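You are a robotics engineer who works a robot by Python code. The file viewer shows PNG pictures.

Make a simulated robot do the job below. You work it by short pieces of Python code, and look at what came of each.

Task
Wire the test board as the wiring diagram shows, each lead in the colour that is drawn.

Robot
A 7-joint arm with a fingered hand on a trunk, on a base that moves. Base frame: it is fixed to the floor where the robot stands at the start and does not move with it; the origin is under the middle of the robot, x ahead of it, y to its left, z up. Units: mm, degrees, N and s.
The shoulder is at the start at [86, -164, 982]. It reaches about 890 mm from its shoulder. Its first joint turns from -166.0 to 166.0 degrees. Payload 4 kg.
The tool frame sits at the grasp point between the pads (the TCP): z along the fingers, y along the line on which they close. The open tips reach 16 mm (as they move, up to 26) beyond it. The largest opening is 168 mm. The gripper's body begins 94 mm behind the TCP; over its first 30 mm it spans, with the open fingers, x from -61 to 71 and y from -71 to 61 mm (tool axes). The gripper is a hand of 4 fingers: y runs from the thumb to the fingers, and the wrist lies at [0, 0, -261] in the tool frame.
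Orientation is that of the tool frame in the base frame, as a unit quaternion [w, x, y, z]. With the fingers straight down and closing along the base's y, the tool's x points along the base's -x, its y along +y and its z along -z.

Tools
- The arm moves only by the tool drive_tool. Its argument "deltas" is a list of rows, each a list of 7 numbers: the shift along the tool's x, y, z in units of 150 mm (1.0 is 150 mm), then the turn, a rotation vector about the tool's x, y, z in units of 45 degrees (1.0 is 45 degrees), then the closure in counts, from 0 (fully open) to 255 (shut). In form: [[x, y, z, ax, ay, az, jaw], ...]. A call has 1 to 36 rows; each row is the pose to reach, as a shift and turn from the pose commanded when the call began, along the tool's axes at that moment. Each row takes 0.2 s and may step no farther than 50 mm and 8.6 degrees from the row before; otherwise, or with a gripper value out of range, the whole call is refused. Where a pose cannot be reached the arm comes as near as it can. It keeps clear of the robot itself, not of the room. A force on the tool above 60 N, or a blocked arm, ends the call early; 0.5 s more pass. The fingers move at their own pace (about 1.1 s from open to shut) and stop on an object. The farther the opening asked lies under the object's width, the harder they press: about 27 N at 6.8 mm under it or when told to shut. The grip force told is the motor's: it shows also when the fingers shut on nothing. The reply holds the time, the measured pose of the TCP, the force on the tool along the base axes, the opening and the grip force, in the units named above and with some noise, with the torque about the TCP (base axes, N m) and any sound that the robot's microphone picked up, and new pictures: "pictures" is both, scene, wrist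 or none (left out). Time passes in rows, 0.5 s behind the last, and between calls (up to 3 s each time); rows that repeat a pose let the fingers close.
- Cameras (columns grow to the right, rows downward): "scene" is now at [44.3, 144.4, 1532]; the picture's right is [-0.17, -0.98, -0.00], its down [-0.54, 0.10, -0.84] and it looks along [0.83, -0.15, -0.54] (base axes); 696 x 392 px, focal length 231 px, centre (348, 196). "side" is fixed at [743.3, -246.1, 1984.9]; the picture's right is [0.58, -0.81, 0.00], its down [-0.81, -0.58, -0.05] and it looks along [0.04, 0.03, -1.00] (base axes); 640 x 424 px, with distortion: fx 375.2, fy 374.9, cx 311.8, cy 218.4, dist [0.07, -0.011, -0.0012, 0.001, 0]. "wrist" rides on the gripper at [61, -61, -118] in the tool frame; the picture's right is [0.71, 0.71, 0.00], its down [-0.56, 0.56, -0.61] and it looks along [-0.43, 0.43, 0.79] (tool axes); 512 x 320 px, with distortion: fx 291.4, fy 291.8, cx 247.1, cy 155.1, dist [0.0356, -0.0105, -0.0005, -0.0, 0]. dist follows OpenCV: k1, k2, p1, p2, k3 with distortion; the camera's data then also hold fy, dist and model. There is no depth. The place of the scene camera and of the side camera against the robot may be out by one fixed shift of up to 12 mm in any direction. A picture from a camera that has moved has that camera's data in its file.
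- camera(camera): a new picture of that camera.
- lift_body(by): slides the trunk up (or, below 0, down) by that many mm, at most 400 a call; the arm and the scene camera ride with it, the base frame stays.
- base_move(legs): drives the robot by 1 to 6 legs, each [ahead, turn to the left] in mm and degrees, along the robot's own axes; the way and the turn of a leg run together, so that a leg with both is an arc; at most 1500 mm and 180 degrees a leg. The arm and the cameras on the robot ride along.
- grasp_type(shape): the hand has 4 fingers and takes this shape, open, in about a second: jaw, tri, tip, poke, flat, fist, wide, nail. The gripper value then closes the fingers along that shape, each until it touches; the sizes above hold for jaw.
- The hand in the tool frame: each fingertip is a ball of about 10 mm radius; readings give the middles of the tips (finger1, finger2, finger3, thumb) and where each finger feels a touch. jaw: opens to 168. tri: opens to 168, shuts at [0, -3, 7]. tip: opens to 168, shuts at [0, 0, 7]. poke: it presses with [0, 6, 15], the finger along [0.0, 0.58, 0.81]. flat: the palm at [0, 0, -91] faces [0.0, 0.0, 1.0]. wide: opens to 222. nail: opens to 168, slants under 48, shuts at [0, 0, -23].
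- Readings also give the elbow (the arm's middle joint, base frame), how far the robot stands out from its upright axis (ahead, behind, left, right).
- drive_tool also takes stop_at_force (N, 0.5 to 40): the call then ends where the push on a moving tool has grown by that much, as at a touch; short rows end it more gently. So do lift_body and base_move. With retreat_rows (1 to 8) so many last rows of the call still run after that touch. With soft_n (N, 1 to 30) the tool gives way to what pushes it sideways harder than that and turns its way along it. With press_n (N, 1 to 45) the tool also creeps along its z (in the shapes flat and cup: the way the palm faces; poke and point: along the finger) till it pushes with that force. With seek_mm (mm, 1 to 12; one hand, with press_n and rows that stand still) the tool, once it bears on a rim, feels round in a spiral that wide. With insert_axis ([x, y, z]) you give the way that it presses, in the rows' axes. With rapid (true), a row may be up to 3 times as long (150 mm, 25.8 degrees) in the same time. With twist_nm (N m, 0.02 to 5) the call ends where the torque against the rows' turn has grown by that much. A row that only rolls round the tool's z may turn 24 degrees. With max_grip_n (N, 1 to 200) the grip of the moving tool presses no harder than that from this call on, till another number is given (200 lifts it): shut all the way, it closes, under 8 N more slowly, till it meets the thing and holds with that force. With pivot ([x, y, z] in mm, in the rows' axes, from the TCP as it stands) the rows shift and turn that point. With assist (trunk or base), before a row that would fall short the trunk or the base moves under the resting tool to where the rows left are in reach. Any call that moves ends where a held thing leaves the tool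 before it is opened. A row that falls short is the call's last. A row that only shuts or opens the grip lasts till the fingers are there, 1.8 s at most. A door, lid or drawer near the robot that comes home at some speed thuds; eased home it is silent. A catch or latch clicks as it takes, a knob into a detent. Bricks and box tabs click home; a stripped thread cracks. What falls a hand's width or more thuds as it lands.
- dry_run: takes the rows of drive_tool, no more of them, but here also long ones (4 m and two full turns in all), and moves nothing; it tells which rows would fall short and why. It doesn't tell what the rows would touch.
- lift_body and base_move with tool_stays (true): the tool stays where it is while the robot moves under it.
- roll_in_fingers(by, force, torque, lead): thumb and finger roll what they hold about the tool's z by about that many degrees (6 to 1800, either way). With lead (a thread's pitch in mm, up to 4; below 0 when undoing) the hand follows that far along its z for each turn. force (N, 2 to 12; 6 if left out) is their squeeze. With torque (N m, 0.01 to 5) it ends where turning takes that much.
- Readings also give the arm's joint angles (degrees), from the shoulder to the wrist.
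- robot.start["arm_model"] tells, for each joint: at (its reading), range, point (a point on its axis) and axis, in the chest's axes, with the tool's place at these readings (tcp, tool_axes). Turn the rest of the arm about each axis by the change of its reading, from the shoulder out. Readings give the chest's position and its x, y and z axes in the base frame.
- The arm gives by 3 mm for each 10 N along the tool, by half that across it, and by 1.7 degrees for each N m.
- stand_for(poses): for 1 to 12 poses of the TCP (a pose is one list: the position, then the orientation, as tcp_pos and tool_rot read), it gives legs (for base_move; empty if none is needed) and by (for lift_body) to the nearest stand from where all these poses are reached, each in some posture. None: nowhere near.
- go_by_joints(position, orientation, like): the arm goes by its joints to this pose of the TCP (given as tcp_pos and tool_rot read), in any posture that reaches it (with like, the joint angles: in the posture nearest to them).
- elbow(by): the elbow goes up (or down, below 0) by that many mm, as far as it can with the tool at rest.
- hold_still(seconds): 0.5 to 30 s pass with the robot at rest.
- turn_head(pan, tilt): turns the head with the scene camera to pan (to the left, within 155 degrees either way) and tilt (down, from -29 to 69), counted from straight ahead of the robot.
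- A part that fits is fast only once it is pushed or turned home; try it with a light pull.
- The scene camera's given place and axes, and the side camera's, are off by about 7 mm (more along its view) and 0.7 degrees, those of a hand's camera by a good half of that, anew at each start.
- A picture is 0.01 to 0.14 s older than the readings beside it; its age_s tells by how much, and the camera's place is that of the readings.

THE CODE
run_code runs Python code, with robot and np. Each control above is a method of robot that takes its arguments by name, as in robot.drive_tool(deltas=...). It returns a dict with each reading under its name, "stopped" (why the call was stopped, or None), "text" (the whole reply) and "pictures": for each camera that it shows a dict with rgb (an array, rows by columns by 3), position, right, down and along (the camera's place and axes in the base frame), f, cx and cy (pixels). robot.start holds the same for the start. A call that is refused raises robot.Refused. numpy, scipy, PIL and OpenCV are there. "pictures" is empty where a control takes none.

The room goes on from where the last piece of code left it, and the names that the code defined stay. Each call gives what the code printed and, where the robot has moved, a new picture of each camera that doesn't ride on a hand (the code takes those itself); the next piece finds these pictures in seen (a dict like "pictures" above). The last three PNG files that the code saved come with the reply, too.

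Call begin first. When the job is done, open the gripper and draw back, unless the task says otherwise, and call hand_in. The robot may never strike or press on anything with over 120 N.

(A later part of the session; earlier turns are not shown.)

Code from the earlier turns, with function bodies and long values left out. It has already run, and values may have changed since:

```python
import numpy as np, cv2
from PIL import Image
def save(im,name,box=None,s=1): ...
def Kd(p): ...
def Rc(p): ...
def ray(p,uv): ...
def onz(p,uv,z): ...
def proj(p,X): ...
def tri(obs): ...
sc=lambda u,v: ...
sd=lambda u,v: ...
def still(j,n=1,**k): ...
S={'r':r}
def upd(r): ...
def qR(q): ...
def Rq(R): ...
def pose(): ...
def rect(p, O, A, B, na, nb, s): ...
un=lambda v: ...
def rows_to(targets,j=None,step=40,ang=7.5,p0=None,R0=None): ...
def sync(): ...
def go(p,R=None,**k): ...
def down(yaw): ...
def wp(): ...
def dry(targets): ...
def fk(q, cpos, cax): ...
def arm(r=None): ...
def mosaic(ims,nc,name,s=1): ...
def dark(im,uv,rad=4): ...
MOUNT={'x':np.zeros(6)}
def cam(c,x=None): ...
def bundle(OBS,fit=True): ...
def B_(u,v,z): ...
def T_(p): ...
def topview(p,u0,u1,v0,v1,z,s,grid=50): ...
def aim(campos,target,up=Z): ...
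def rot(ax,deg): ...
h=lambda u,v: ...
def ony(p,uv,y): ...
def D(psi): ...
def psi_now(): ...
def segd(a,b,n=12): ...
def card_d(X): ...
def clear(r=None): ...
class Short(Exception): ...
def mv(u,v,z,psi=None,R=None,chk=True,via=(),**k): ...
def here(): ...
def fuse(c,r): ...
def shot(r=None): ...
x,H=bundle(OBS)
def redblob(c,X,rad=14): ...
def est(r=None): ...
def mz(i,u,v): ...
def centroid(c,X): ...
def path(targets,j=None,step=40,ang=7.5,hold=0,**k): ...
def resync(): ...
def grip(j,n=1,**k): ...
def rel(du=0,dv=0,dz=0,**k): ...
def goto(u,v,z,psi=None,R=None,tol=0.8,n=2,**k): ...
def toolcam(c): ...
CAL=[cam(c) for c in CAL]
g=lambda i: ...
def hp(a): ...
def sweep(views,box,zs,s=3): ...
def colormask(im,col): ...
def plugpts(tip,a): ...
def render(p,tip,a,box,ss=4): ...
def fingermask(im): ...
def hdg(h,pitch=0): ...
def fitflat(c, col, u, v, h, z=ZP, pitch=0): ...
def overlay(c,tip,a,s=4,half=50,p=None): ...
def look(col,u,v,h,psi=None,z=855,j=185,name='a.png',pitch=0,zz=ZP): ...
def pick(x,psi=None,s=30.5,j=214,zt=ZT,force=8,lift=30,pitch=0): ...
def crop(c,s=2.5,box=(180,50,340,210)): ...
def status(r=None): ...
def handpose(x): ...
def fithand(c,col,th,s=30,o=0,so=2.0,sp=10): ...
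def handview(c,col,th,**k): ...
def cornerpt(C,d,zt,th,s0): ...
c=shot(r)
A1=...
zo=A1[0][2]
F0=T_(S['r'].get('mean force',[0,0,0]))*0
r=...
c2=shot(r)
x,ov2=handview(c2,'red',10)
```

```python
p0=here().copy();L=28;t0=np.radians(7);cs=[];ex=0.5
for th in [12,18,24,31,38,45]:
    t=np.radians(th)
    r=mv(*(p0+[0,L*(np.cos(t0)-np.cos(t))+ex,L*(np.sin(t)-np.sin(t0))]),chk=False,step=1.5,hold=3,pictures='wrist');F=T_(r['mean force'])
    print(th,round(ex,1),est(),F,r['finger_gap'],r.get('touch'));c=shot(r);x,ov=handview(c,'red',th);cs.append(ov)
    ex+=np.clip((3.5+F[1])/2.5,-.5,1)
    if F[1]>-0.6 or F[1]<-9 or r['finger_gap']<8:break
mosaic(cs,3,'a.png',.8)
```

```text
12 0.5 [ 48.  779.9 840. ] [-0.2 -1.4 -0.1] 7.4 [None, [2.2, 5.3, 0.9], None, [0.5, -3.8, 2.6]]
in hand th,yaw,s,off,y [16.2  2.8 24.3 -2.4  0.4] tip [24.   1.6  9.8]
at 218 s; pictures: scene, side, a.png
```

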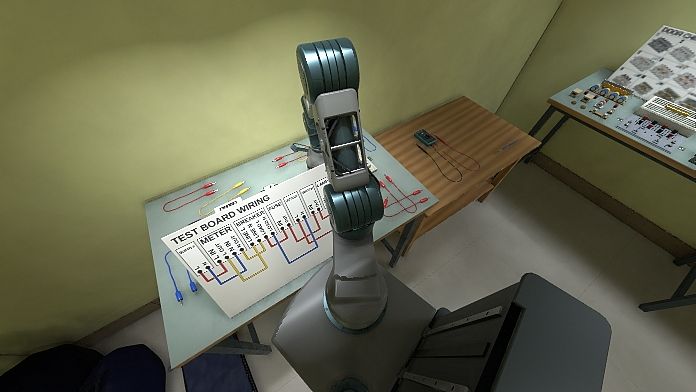

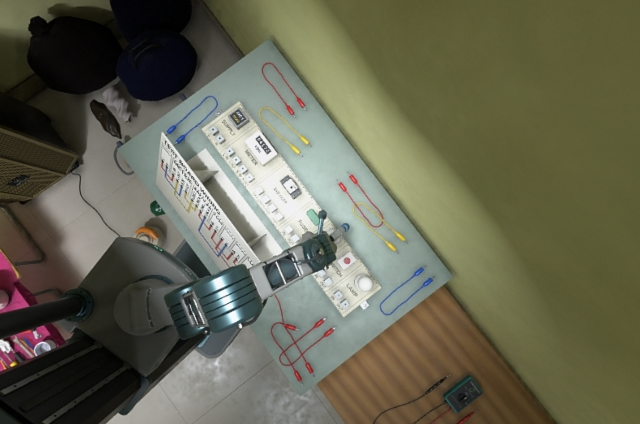

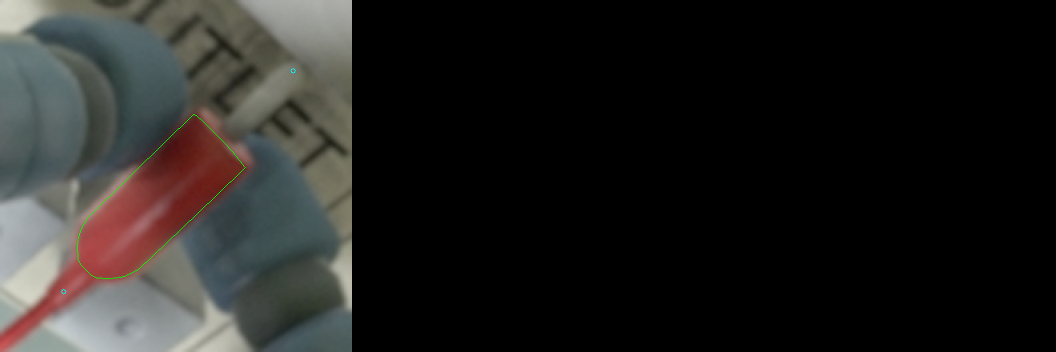

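```python
rel(dv=-3,step=2);rel(dz=20,step=4);resync();status()
CO=np.array([72.0,855.3]);ZO=836.5
r=goto(CO[0]+5,CO[1]+5,858,45,step=12,ang=5,pictures='wrist');status();c=shot(r);x,ov=handview(c,'red',15,s=25,o=-3)
Image.fromarray(np.hstack([cv2.resize(ov,(320,320)),c['rgb'],topview(c,20,100,810,890,ZO,4,10)])).save('a.png')
```

```text
at [ 47.8 776.8 859.2] gap 0.1 grip 3.4 F [-0.2 -1.2  0.1] tips [[123, -1, -12], [0, 9, 7], [-124, 0, -12], [0, -7, 7]] touch None 
  stopped: stopped in row 6: the held thing left the tool; the commanded pose is now the measured one | at [ 60.8 812.3 859.2] F [-0.2 -0.7  0.5]
Traceback (most recent call last):
  File "code39", line 4, in <module>
    r=goto(CO[0]+5,CO[1]+5,858,45,step=12,ang=5,pictures='wrist');status();c=shot(r);x,ov=handview(c,'red',15,s=25,o=-3)
  File "code17", line 3, in goto
    r=mv(u,v,z,psi,R,**k)
  File "code13", line 22, in mv
    if r['stopped'] and 'stop_at_force' not in k: raise Short(r['stopped'])
                                                  ^^^^^^^^^^^^^^^^^^^^^^^^^
Short: stopped in row 6: the held thing left the tool; the commanded pose is now the measured one
at 222 s; pictures: scene, side
```

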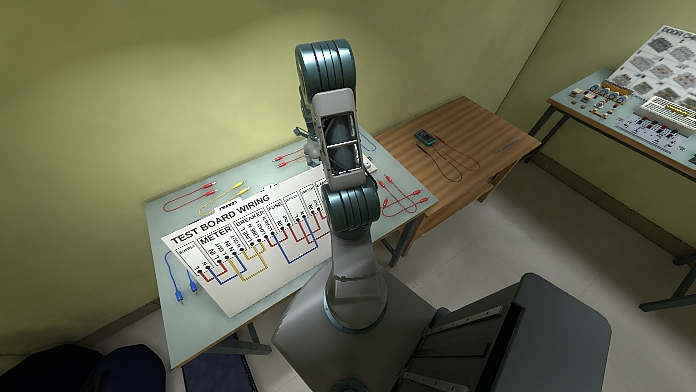

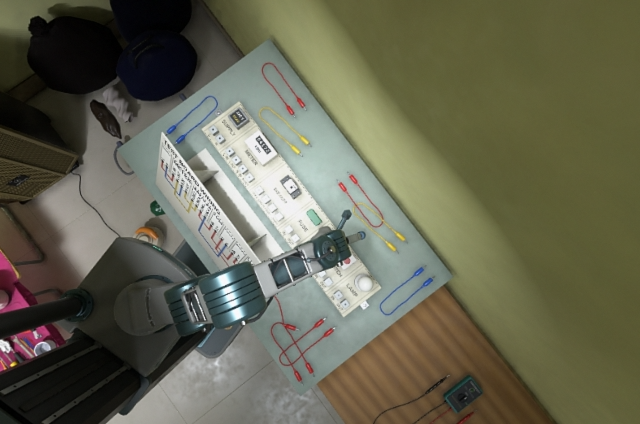

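```python
resync();rel(dz=40);r=mv(70,760,920,70,j=100,hold=3,pictures='wrist');c=shot(r);status()
save(c['rgb'],'a.png',None,2)
```

```text
at [ 69.  761.7 919.7] gap 102.2 grip 0.0 F [ 0.  -0.7  0.1] tips [[124, 0, -12], [0, 61, 7], [-124, 0, -14], [0, -61, 7]] touch None
at 224 s; pictures: scene, side, a.png
```

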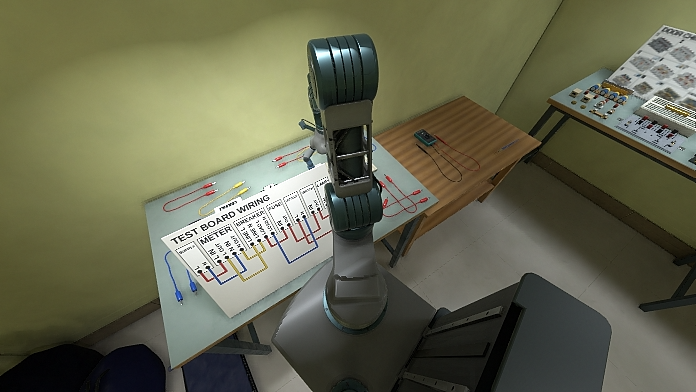

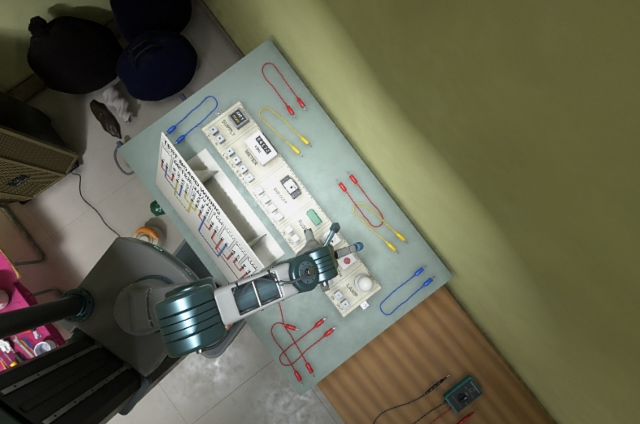

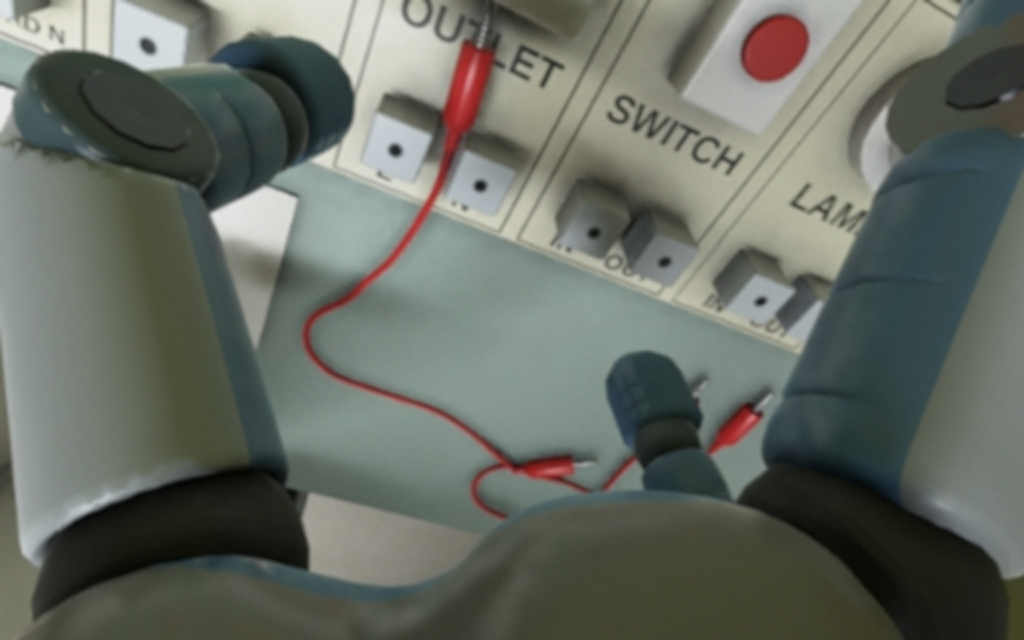

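```python
x=look('red',48,775,88,z=875,zz=819)
```

```text
plug [ 49.5 773.3  97.5] q 0.89 {'j2': 40, 'up': 116, 'fore': 96, 'hand': 75}
at 225 s; pictures: scene, side, a.png
```

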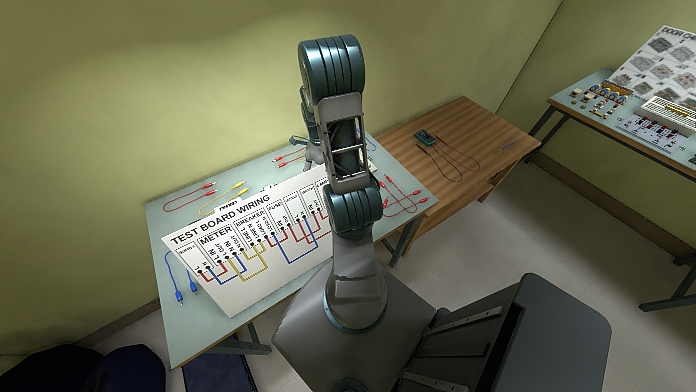

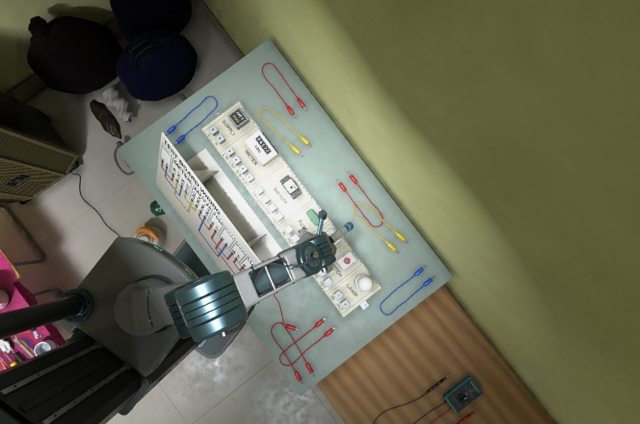

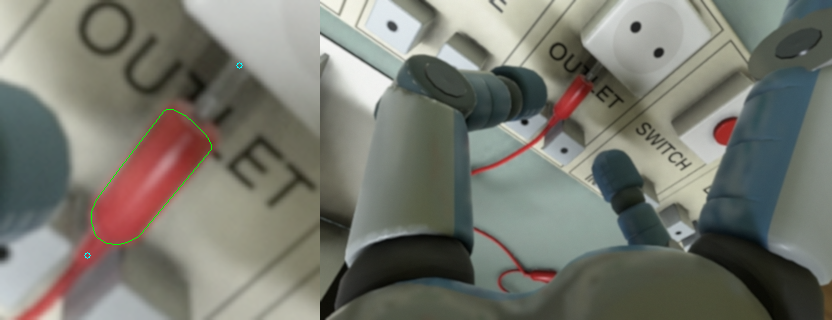

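```python
c1=pick(x,psi=93,s=29,zt=813,force=6,lift=36)
CO=np.array([72.0,855.3])
d=np.array([1,1])/np.sqrt(2)
r=goto(*(CO+1.5*d),864,45,step=12,ang=5,pictures='wrist');status();c=shot(r);xh,ov=handview(c,'red',0,o=6)
Image.fromarray(np.hstack([cv2.resize(ov,(320,320)),c['rgb'],topview(c,20,100,810,890,837,4,10)])).save('a.png')
```

```text
stopped: stopped in row 4: the force on the tool changed by as much as was asked; the commanded pose now lies on the ro | at [ 49.5 772.5 833.4] F [-0.8 -0.1  1.4]
at [ 49.4 772.5 834. ] gap 7.2 grip 5.9 F [ 0.4 -0.3  1.2] tips [[124, 0, -12], [0, 13, 7], [-123, 1, -12], [-1, -12, 7]] touch [None, [0.7, 7.3, 10.7], None, [0.1, -4.7, 8.9]] 
at [ 50.9 771.6 870.5] gap 9.2 grip 6.6 F [-0.1 -0.4 -0.5] tips [[98, -1, 5], [0, 12, 6], [-98, -1, 4], [0, -12, 6]] touch [None, [0.1, 6.5, 8.0], None, [-0.2, -5.3, 7.9]] 
at [ 73.1 855.2 864.4] gap 9.2 grip 6.3 F [ 0.5 -0.6 -0.6] tips [[98, -1, 5], [0, 12, 6], [-98, -1, 4], [-1, -12, 6]] touch [None, [0.6, 6.3, 8.6], None, [-0.2, -5.5, 8.4]] 
in hand th,yaw,s,off,y [-0.9 -3.2 31.1  8.9 -0.3] tip [31.2 -2.1 13.7]
at 236 s; pictures: scene, side, a.png
```

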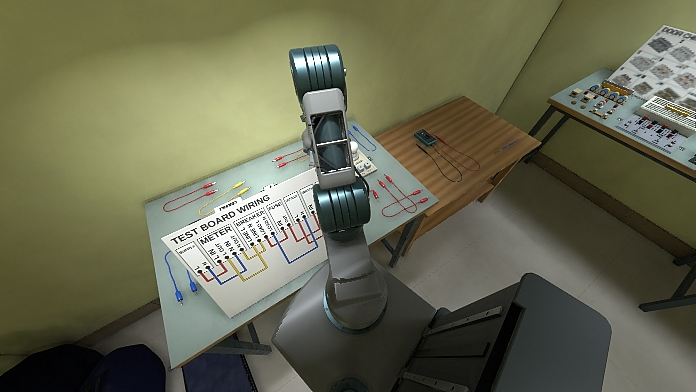

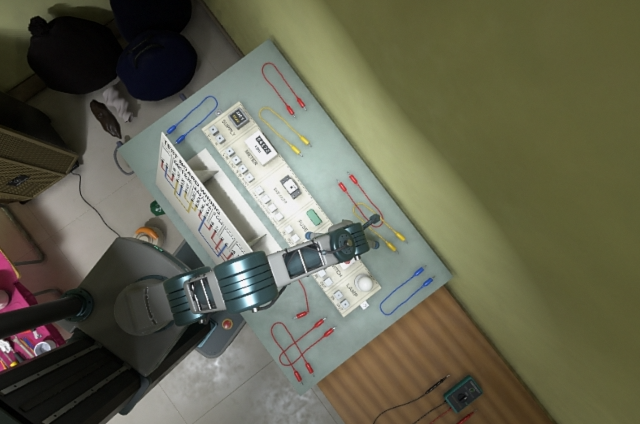

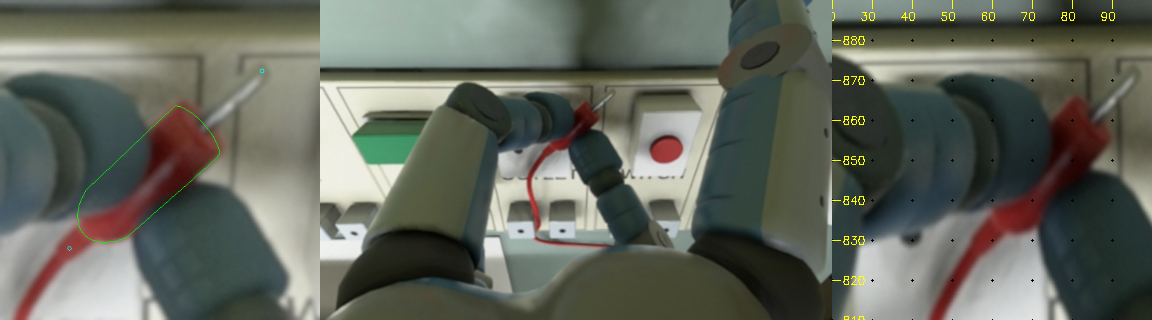

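```python
MOUNT['x'][2]=-5.7;TC=toolcam(c)
ZBD=815.8;ZB=838.0
def touchstats(n=3):
    T=[];F=[]
    for i in range(n):
        r=upd(robot.hold_still(seconds=0.5));t=r.get('touch')
        if t and t[1] and t[3]: T.append([(t[1][2]+t[3][2])/2,(t[1][1]-t[3][1])/2,(r['fingertips'][1][2]+r['fingertips'][3][2])/2])
    print('contact z, half width, tip z',np.mean(T,0) if T else None,'gap',r['finger_gap'])
cs=[]
r=rel(dz=-10,step=2,stop_at_force=1.5,pictures='wrist');zc=est()[2];status();cs.append(shot(r));pc=est().copy()
r=grip(230,2,pictures='wrist');status();cs.append(shot(r))
r=goto(pc[0],pc[1],zc-4.6,45,step=2,chk=False,tol=.6,pictures='wrist');status();cs.append(shot(r))
mosaic([crop(c,2.5) for c in cs],3,'a.png')
```

```text
stopped: stopped in row 5: the force on the tool changed by as much as was asked; the commanded pose now lies on the ro | at [ 72.  855.8 857.6] F [-0.1  0.4  1.2]
at [ 72.  855.8 857.6] gap 9.5 grip 6.4 F [-0.1  0.4  1.2] tips [[98, -1, 5], [0, 12, 6], [-98, -1, 4], [-1, -12, 6]] touch [None, [0.4, 6.4, 7.3], None, [-0.7, -4.6, 8.5]] 
at [ 72.1 856.  857.4] gap 14.5 grip 0.1 F [0.3 0.1 0.8] tips [[98, -1, 5], [0, 15, 6], [-98, -1, 4], [0, -15, 6]] touch None 
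at [ 72.1 855.8 853.4] gap 14.7 grip 1.3 F [-0.2  0.3  0. ] tips [[112, 0, -4], [1, 15, 6], [-113, 0, -4], [0, -16, 6]] touch None
at 241 s; pictures: scene, side, a.png
```

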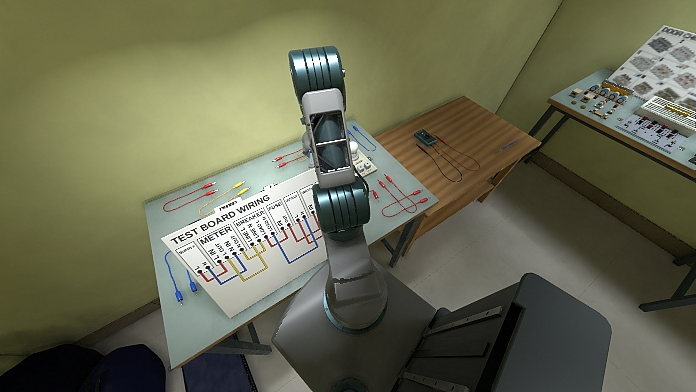

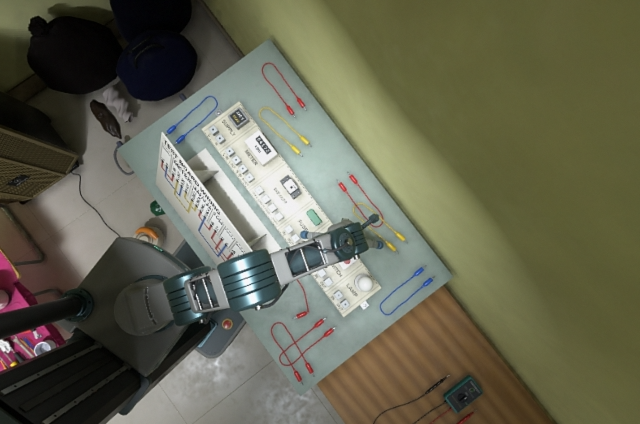

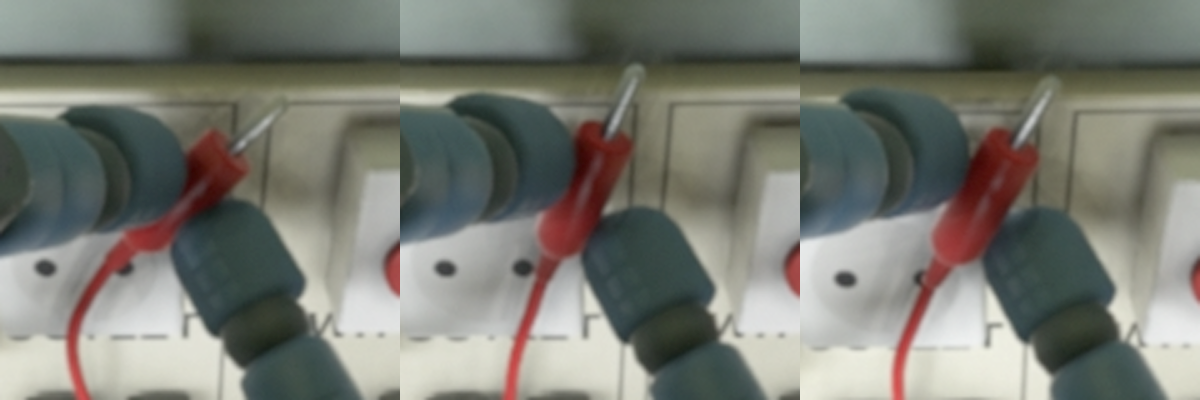

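```python
cs=[]
r=grip(255,5,max_grip_n=8,pictures='wrist');status();c=shot(r);touchstats()
xh,ov=handview(c,'red',0);cs.append(ov)
mosaic(cs,1,'a.png')
```

```text
at [ 72.3 855.8 852.7] gap 13.9 grip 8.2 F [ 0.4 -0.  -0.2] tips [[98, 0, 5], [0, 13, 5], [-101, 0, 3], [0, -14, 5]] touch [None, [-2.0, 6.5, 5.5], None, [1.5, -7.1, 5.3]] 
contact z, half width, tip z [5.6 7.  5.1] gap 13.9
in hand th,yaw,s,off,y [21.9 -7.6 33.2  1.3 -0. ] tip [30.1 -4.4 18.7]
at 244 s; pictures: scene, side, a.png
```

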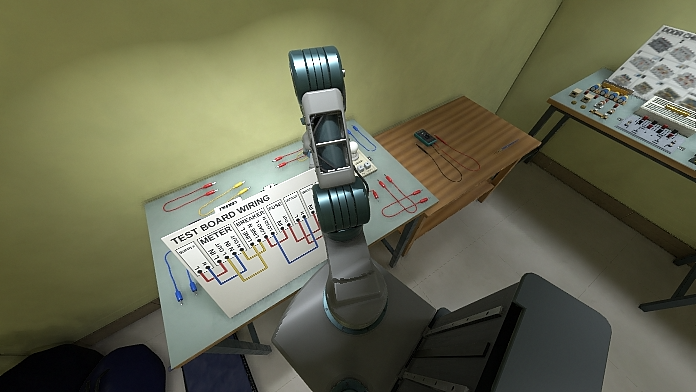

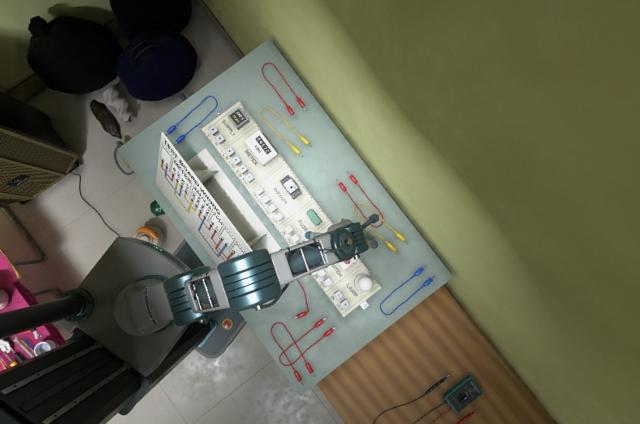

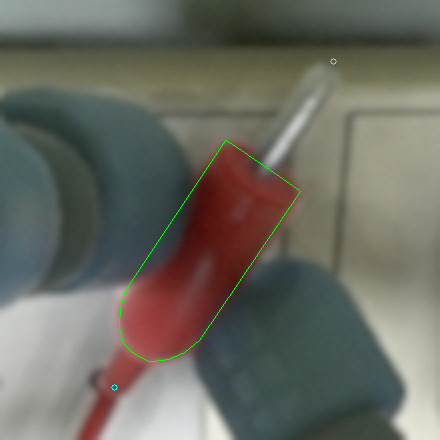

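```python
print(onz(TC,(197+333/4,57+68/4),5.6))
def tline(r):
    t=r.get('touch')
    return (np.array(t[1]).round(1).tolist(),np.array(t[3]).round(1).tolist(),[i for i in (0,2) if t[i]]) if t and t[1] and t[3] else t
resync();p0=here().copy();hd=62;d=T_(hdg(hd))[:2];lf=np.array([-d[1],d[0]]);s0=11
rel(dz=2)
def arc1(th):
    t=np.radians(th);a=s0*np.cos(t)+6*np.sin(t);h=6*np.cos(t)-s0*np.sin(t)
    return np.r_[p0[:2]+a*d+1.0*lf,p0[2]+h-6]
mv(*(arc1(0)+[0,0,2]),chk=False,step=4);cs=[]
for th in [10,20,30,42]:
    r=mv(*arc1(th),chk=False,step=1.5,hold=1,pictures='wrist');c=shot(r);cs.append(c)
    print(th,est(),T_(r['force']),r['finger_gap'],tline(r))
    t=r.get('touch')
    if T_(r['force'])[2]>9 or r['finger_gap']<10:break
mosaic([crop(c,2.1) for c in cs],4,'a.png')
```

```text
[ 33.5 -14.9   5.6]
10 [ 76.6 866.2 851.6] [-0.8 -0.1  0.3] 13.8 ([-2.3, 7.1, 5.2], [2.0, -6.9, 5.0], [])
20 [ 77.9 867.1 849.6] [ 0.3 -0.2  2.4] 13.8 ([-1.4, 7.6, 4.2], [1.2, -7.1, 5.4], [])
30 [ 77.3 866.7 848.7] [0.8 1.9 2.5] 13.9 ([-1.6, 6.1, 4.5], [2.4, -7.4, 4.6], [])
42 [ 75.8 866.2 844.6] [0.1 0.3 0.3] 13.1 ([-0.5, 4.2, 4.3], [-0.3, -8.4, 4.1], [])
at 249 s; pictures: scene, side, a.png
```

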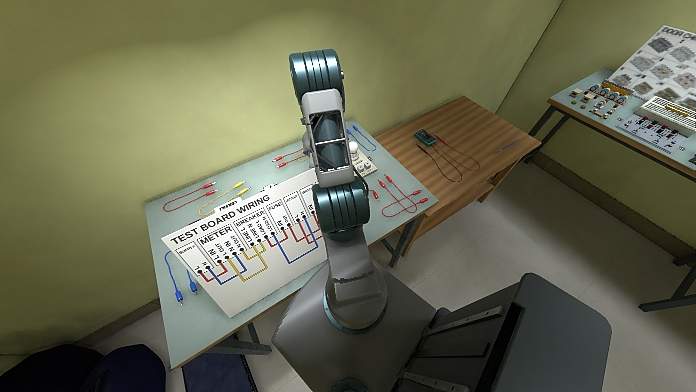

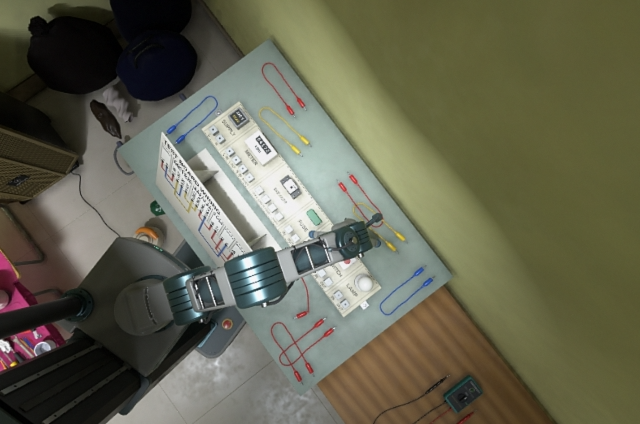

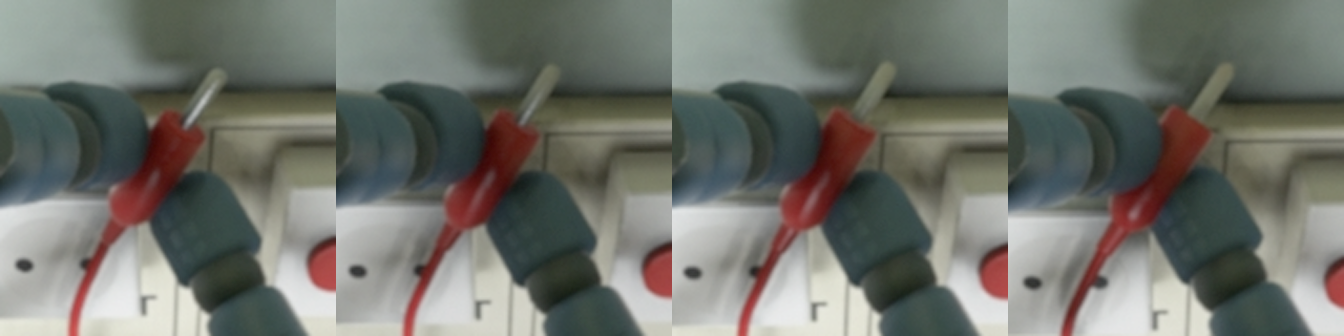

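```python
cc=cam(S['c'])
Image.fromarray(topview(cc,25,75,745,815,822,10,5)).save('a.png')
c=cs[-1]
for th in (25,45): xh,ov=handview(c,'red',th,s=35)
Image.fromarray(ov).save('b.png')
touchstats()
```

```text
in hand th,yaw,s,off,y [36.6 -0.9 32.8  1.7 -0.5] tip [25.3 -1.  26.3]
in hand th,yaw,s,off,y [37.2 -0.6 32.8  1.6 -0.5] tip [25.1 -0.9 26.4]
contact z, half width, tip z [4.3 6.  4.7] gap 13.6
at 254 s; pictures: scene, side, a.png, b.png
```

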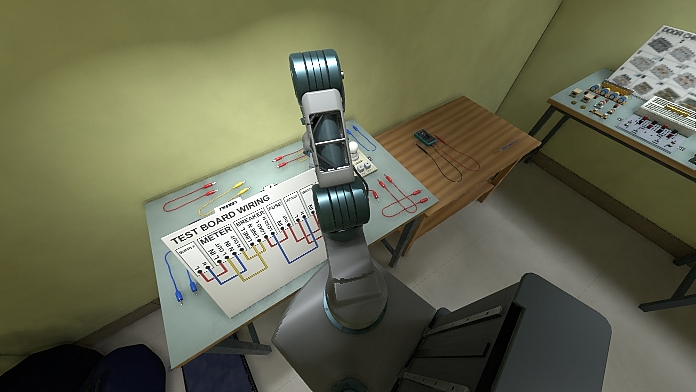

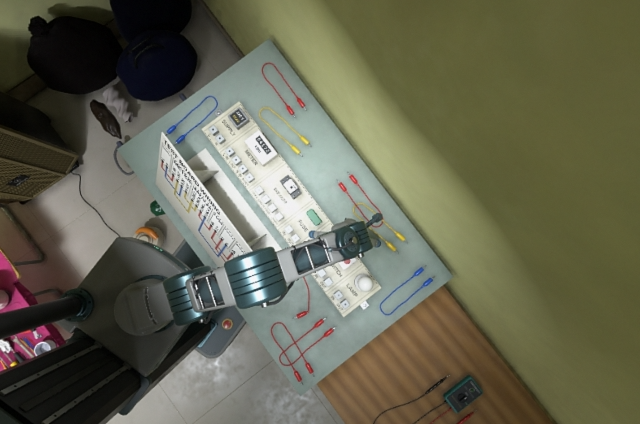

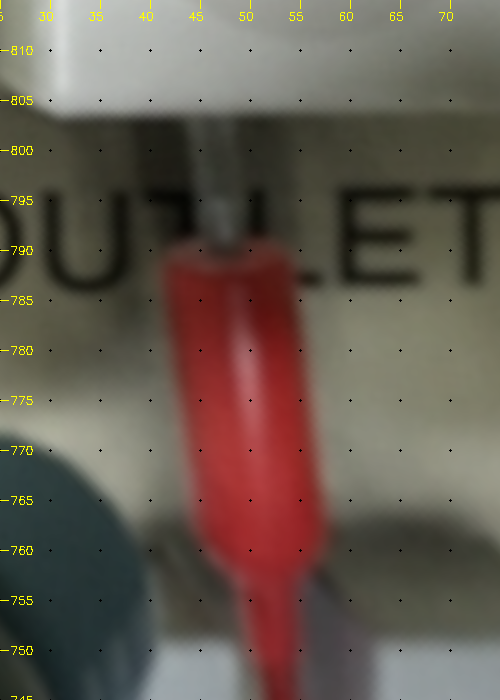

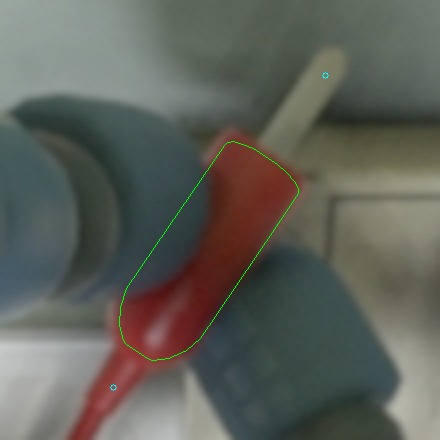

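```python
PROF=[(17,6.25),(24,6.25),(32,6.25),(43,6.25),(45.5,5.5),(47.5,4.2),(49,2.6),(57,2.3)]
ovs=[]
for c in cs:
    xh,ov=handview(c,'red',20,s=35);ovs.append(ov)
mosaic(ovs,4,'a.png',.8)
for y in (0,-2,-4):print(ony(TC,proj(TC,handpose(xh)[0])[0],y))
```

```text
in hand th,yaw,s,off,y [61.5  9.8 37.4  1.3  0.1] tip [16.4  6.5 38.3]
in hand th,yaw,s,off,y [59.7  7.1 35.8  1.1 -0. ] tip [17.   4.4 36.5]
in hand th,yaw,s,off,y [58.3  6.1 35.7  0.8 -0.2] tip [17.9  3.6 35.9]
in hand th,yaw,s,off,y [40.6  0.6 34.6  2.3 -0.4] tip [24.8  0.  29.6]
[24.8  0.  29.5]
[25.9 -2.  24.8]
[27. -4. 20.]
at 254 s; pictures: a.png
```

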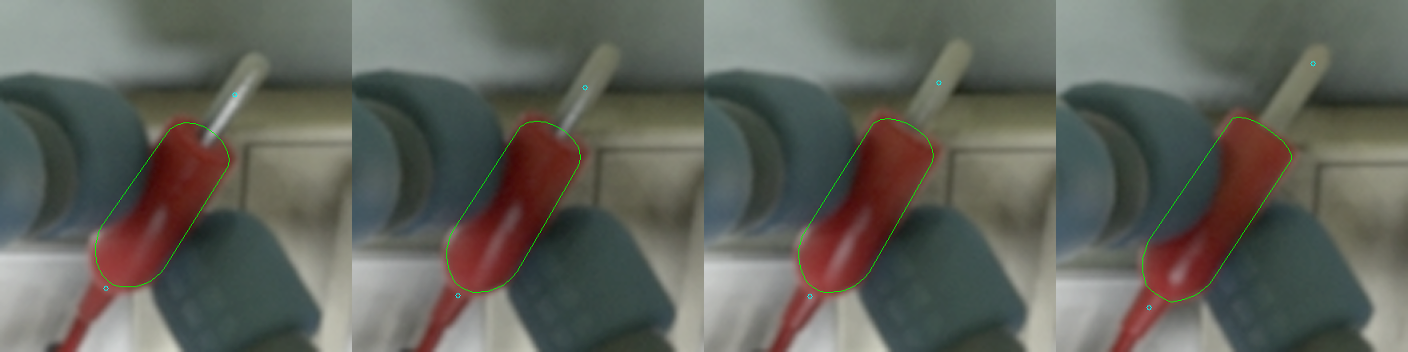

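```python
rel(du=1,dv=2,dz=3,step=2);rel(dz=26,step=8);resync()
mv(50,768,872,88,step=15,ang=6)
goto(50,768,854,88,step=8)
r=rel(dv=12,step=1.5,stop_at_force=1.5,pictures='wrist');status();cs=[shot(r)]
p0=est().copy();L=33
t0=np.arccos(np.clip((806.7-2-p0[1])/L,0,1));print('theta0',np.degrees(t0))
mosaic([crop(c,2.5) for c in cs],1,'a.png')
```

```text
at [ 50.9 778.8 853.8] gap 9.1 grip 8.0 F [-0.2  0.   0.6] tips [[97, 0, 4], [0, 12, 6], [-98, 0, 4], [0, -11, 5]] touch [None, [-0.9, 4.1, 5.6], None, [0.0, -8.4, 4.5]] 
theta0 38.268254438244966
at 265 s; pictures: scene, side, a.png
```

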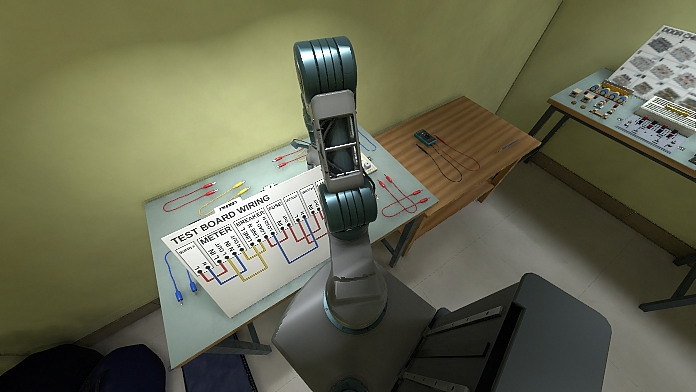

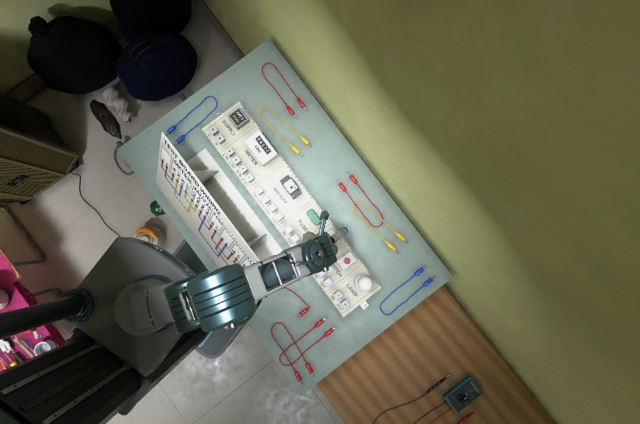

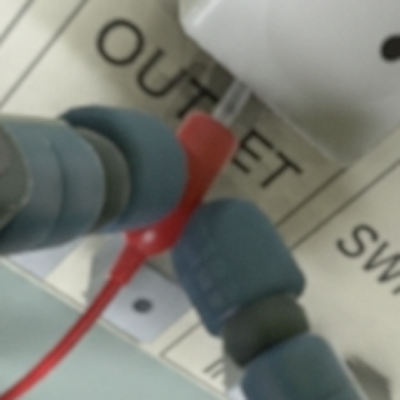

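```python
r=grip(255,2,pictures='wrist');status();c=shot(r)
Image.fromarray(np.hstack([crop(cs[0],4),crop(c,4)])).save('a.png')
```

```text
at [ 51.  779.1 853.8] gap 9.2 grip 3.5 F [-0.2 -0.4 -0.3] tips [[110, 0, -1], [0, 11, 5], [-111, 0, -2], [0, -12, 6]] touch [None, [-1.5, 3.9, 6.8], None, [-0.8, -7.8, 6.3]]
at 269 s; pictures: scene, side, a.png
```

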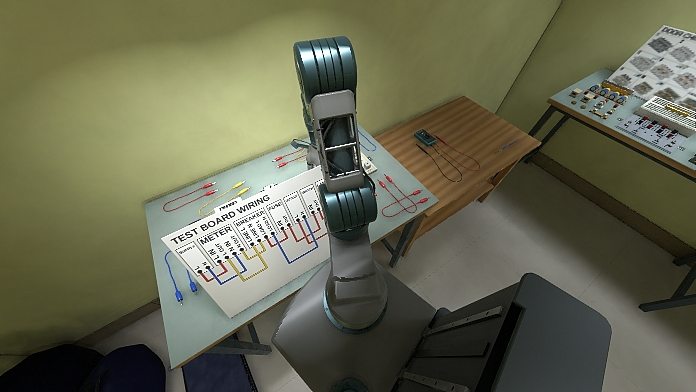

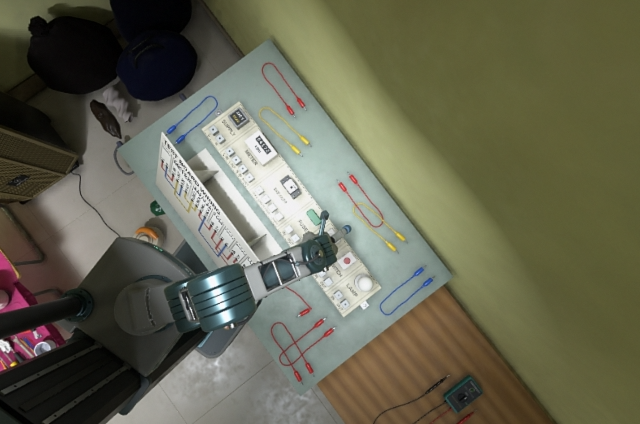

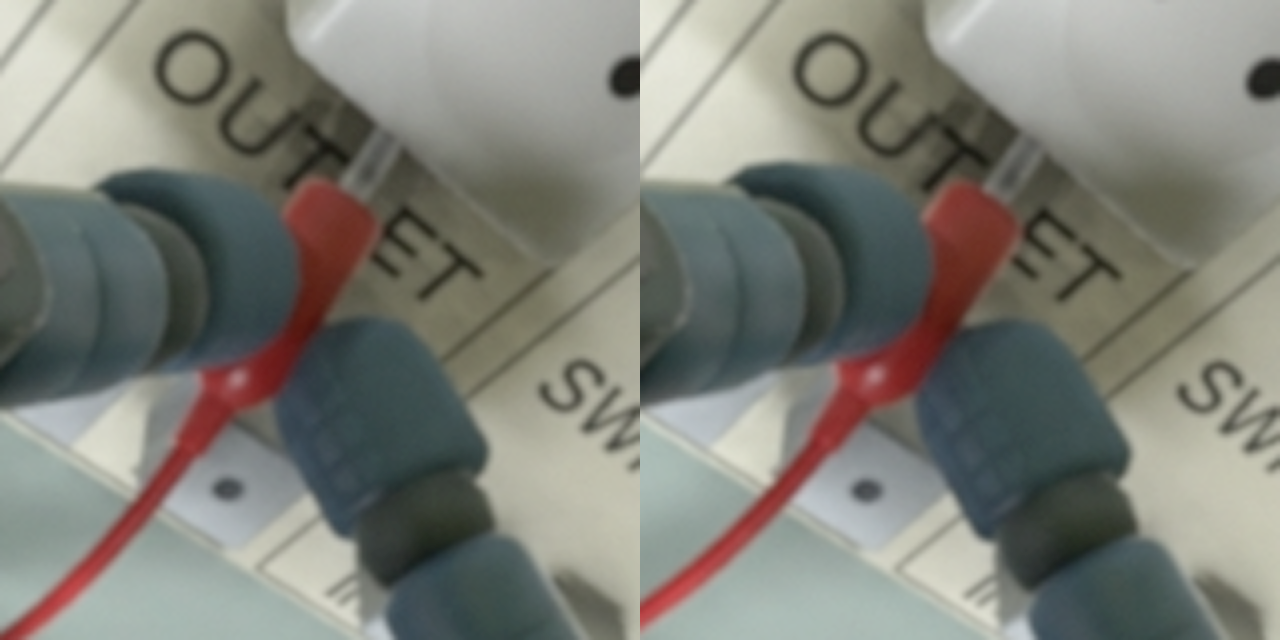

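```python
resync();rel(dz=4,step=2);p0=here().copy();cs=[];L=36;t0=np.radians(40)
for th in [48,56,64,72,80]:
    t=np.radians(th)
    r=mv(*(p0+[0,L*(np.cos(t0)-np.cos(t)),L*(np.sin(t)-np.sin(t0))]),chk=False,step=1.5,hold=1,pictures='wrist');c=shot(r);cs.append(c)
    print(th,est(),T_(r['force']),r['finger_gap'],r['grip_force'],tline(r))
    if abs(T_(r['force'])).max()>8 or r['finger_gap']<6:break
mosaic([crop(c,2.5) for c in cs],3,'a.png')
```

```text
48 [ 51.2 784.  862.2] [-0.8 -0.6 -0.3] 9.2 3.6 ([-1.3, 4.1, 7.1], [-1.4, -7.8, 8.1], [])
56 [ 50.5 786.8 865.1] [ 0.8  0.  -1. ] 9.2 3.4 ([-0.5, 3.6, 7.6], [-2.0, -8.2, 7.0], [])
  stopped: stopped in row 3: the held thing left the tool; the commanded pose is now the measured one | at [ 50.4 789.6 865.5] F [-0.1  0.2  0.2]
Traceback (most recent call last):
  File "code50", line 5, in <module>
    r=mv(*(p0+[0,L*(np.cos(t0)-np.cos(t)),L*(np.sin(t)-np.sin(t0))]),chk=False,step=1.5,hold=1,pictures='wrist');c=shot(r);cs.append(c)
  File "code13", line 22, in mv
    if r['stopped'] and 'stop_at_force' not in k: raise Short(r['stopped'])
                                                  ^^^^^^^^^^^^^^^^^^^^^^^^^
Short: stopped in row 3: the held thing left the tool; the commanded pose is now the measured one
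at 273 s; pictures: scene, side
```

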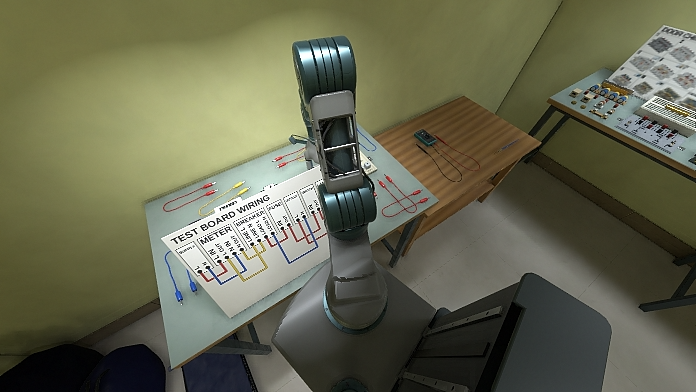

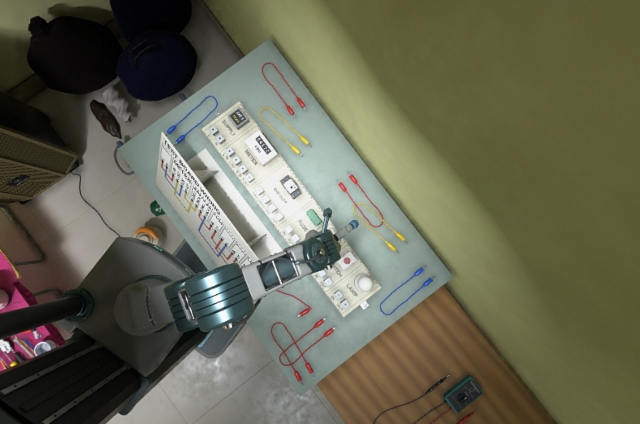

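```python
cs.append(shot());mosaic([crop(c,2.8) for c in cs],3,'a.png')
resync();r=rel(dz=25,j=150,hold=3,pictures='wrist');c=shot(r);save(c['rgb'],'b.png',None,1.5)
```

```text
at 274 s; pictures: scene, side, a.png, b.png
```

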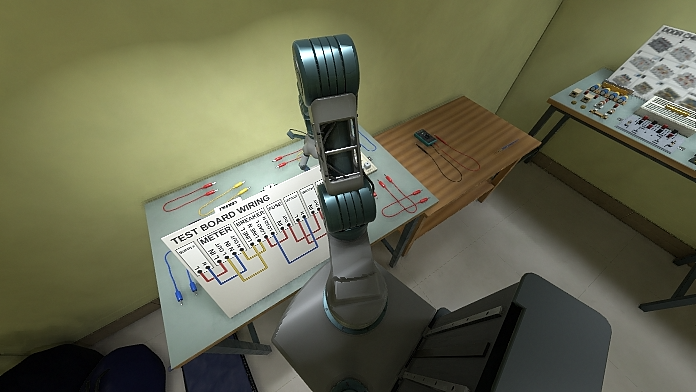

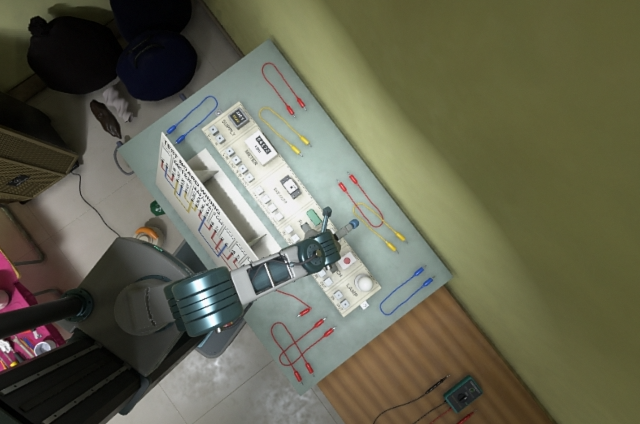

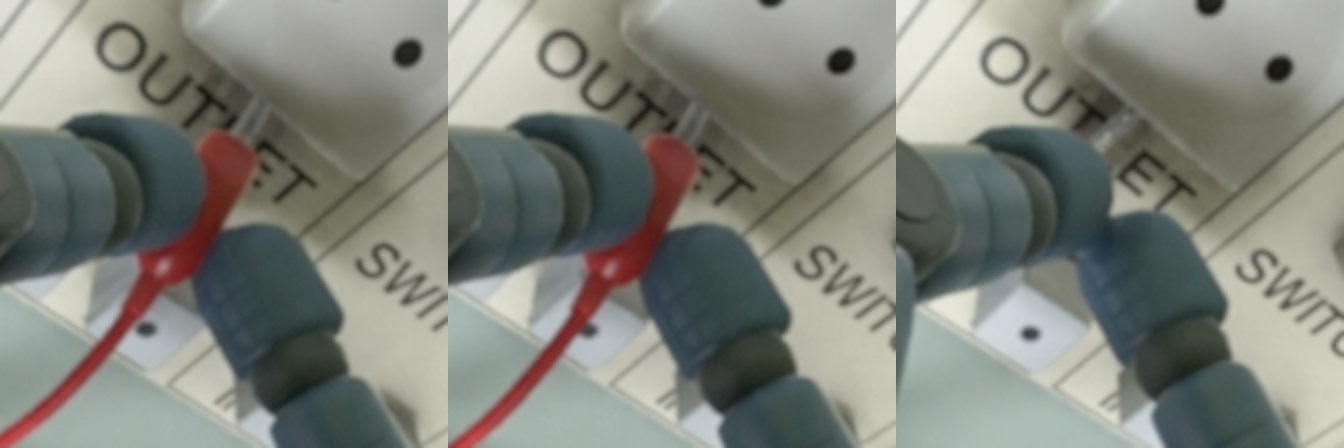

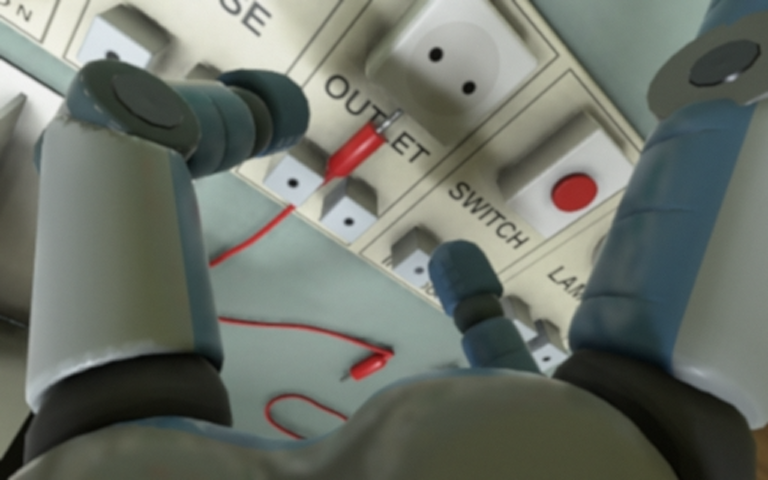

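```python
mv(90,720,930,88,j=60)
r=mv(130,620,900,100,hold=1,pictures='wrist');c1=shot(r)
r=mv(150,610,900,190,hold=1,pictures='wrist');c2=shot(r)
Image.fromarray(np.hstack([topview(c1,0,240,500,800,803,2.4,50),topview(c2,0,240,500,800,803,2.4,50)])).save('a.png')
mosaic([c1['rgb'],c2['rgb']],2,'b.png',1.3)
```

```text
at 279 s; pictures: scene, side, a.png, b.png
```

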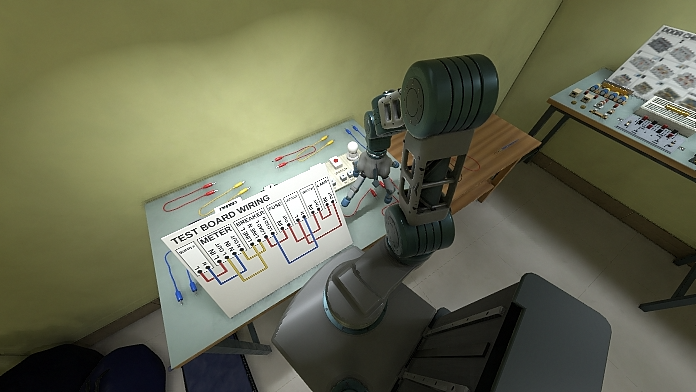

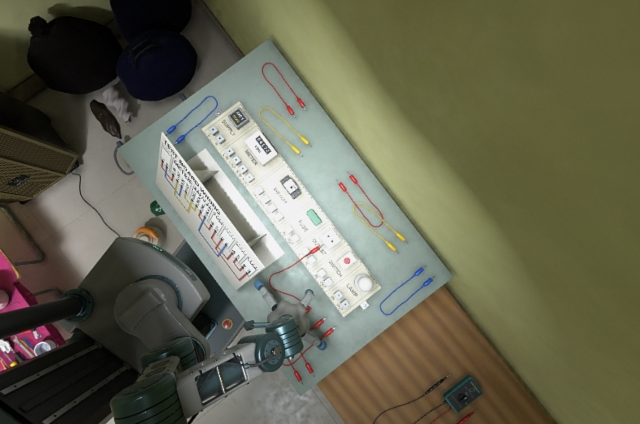

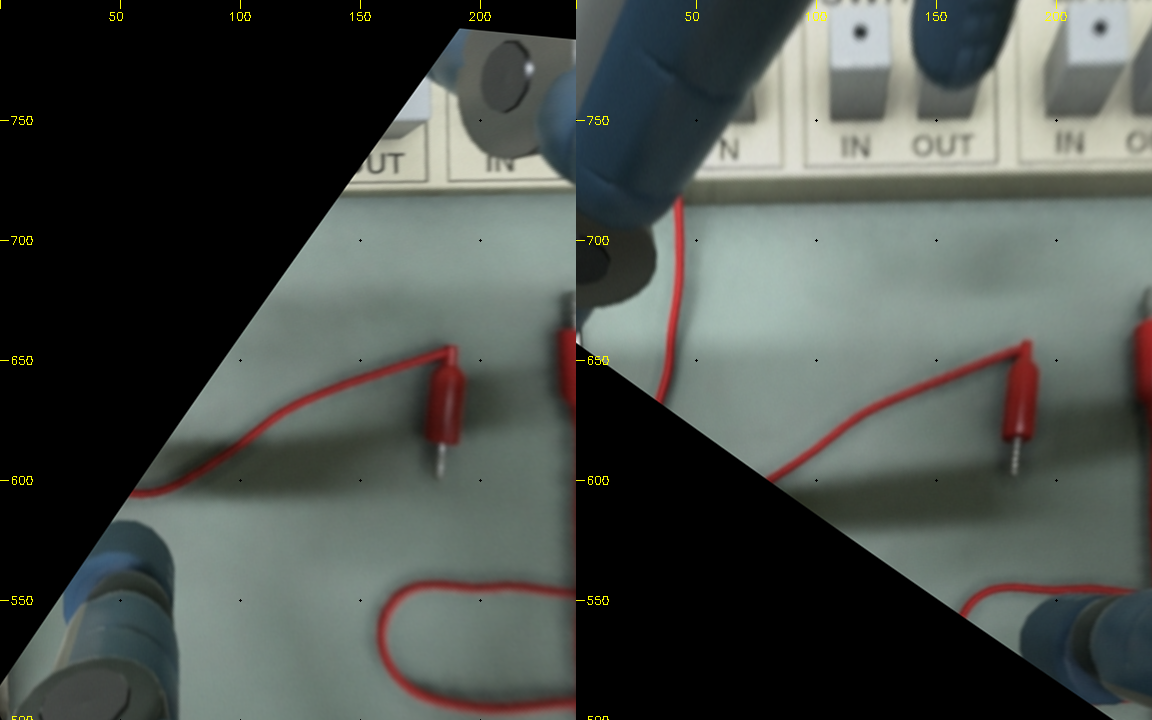

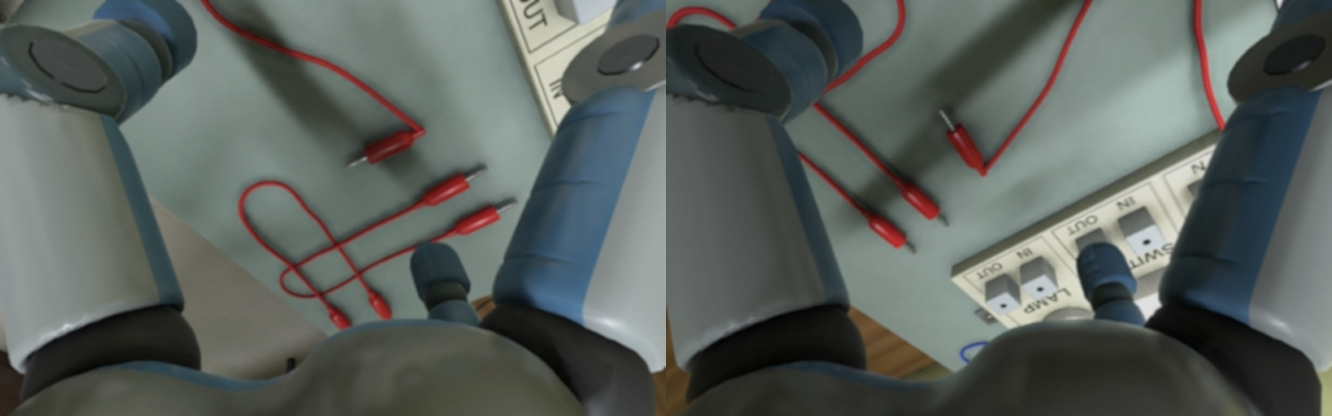

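```python
r=mv(160,645,850,198,j=205,hold=2,pictures='wrist');c=shot(r)
Image.fromarray(topview(c,110,220,590,690,803,6,10)).save('a.png')
```

```text
at 281 s; pictures: scene, side, a.png
```

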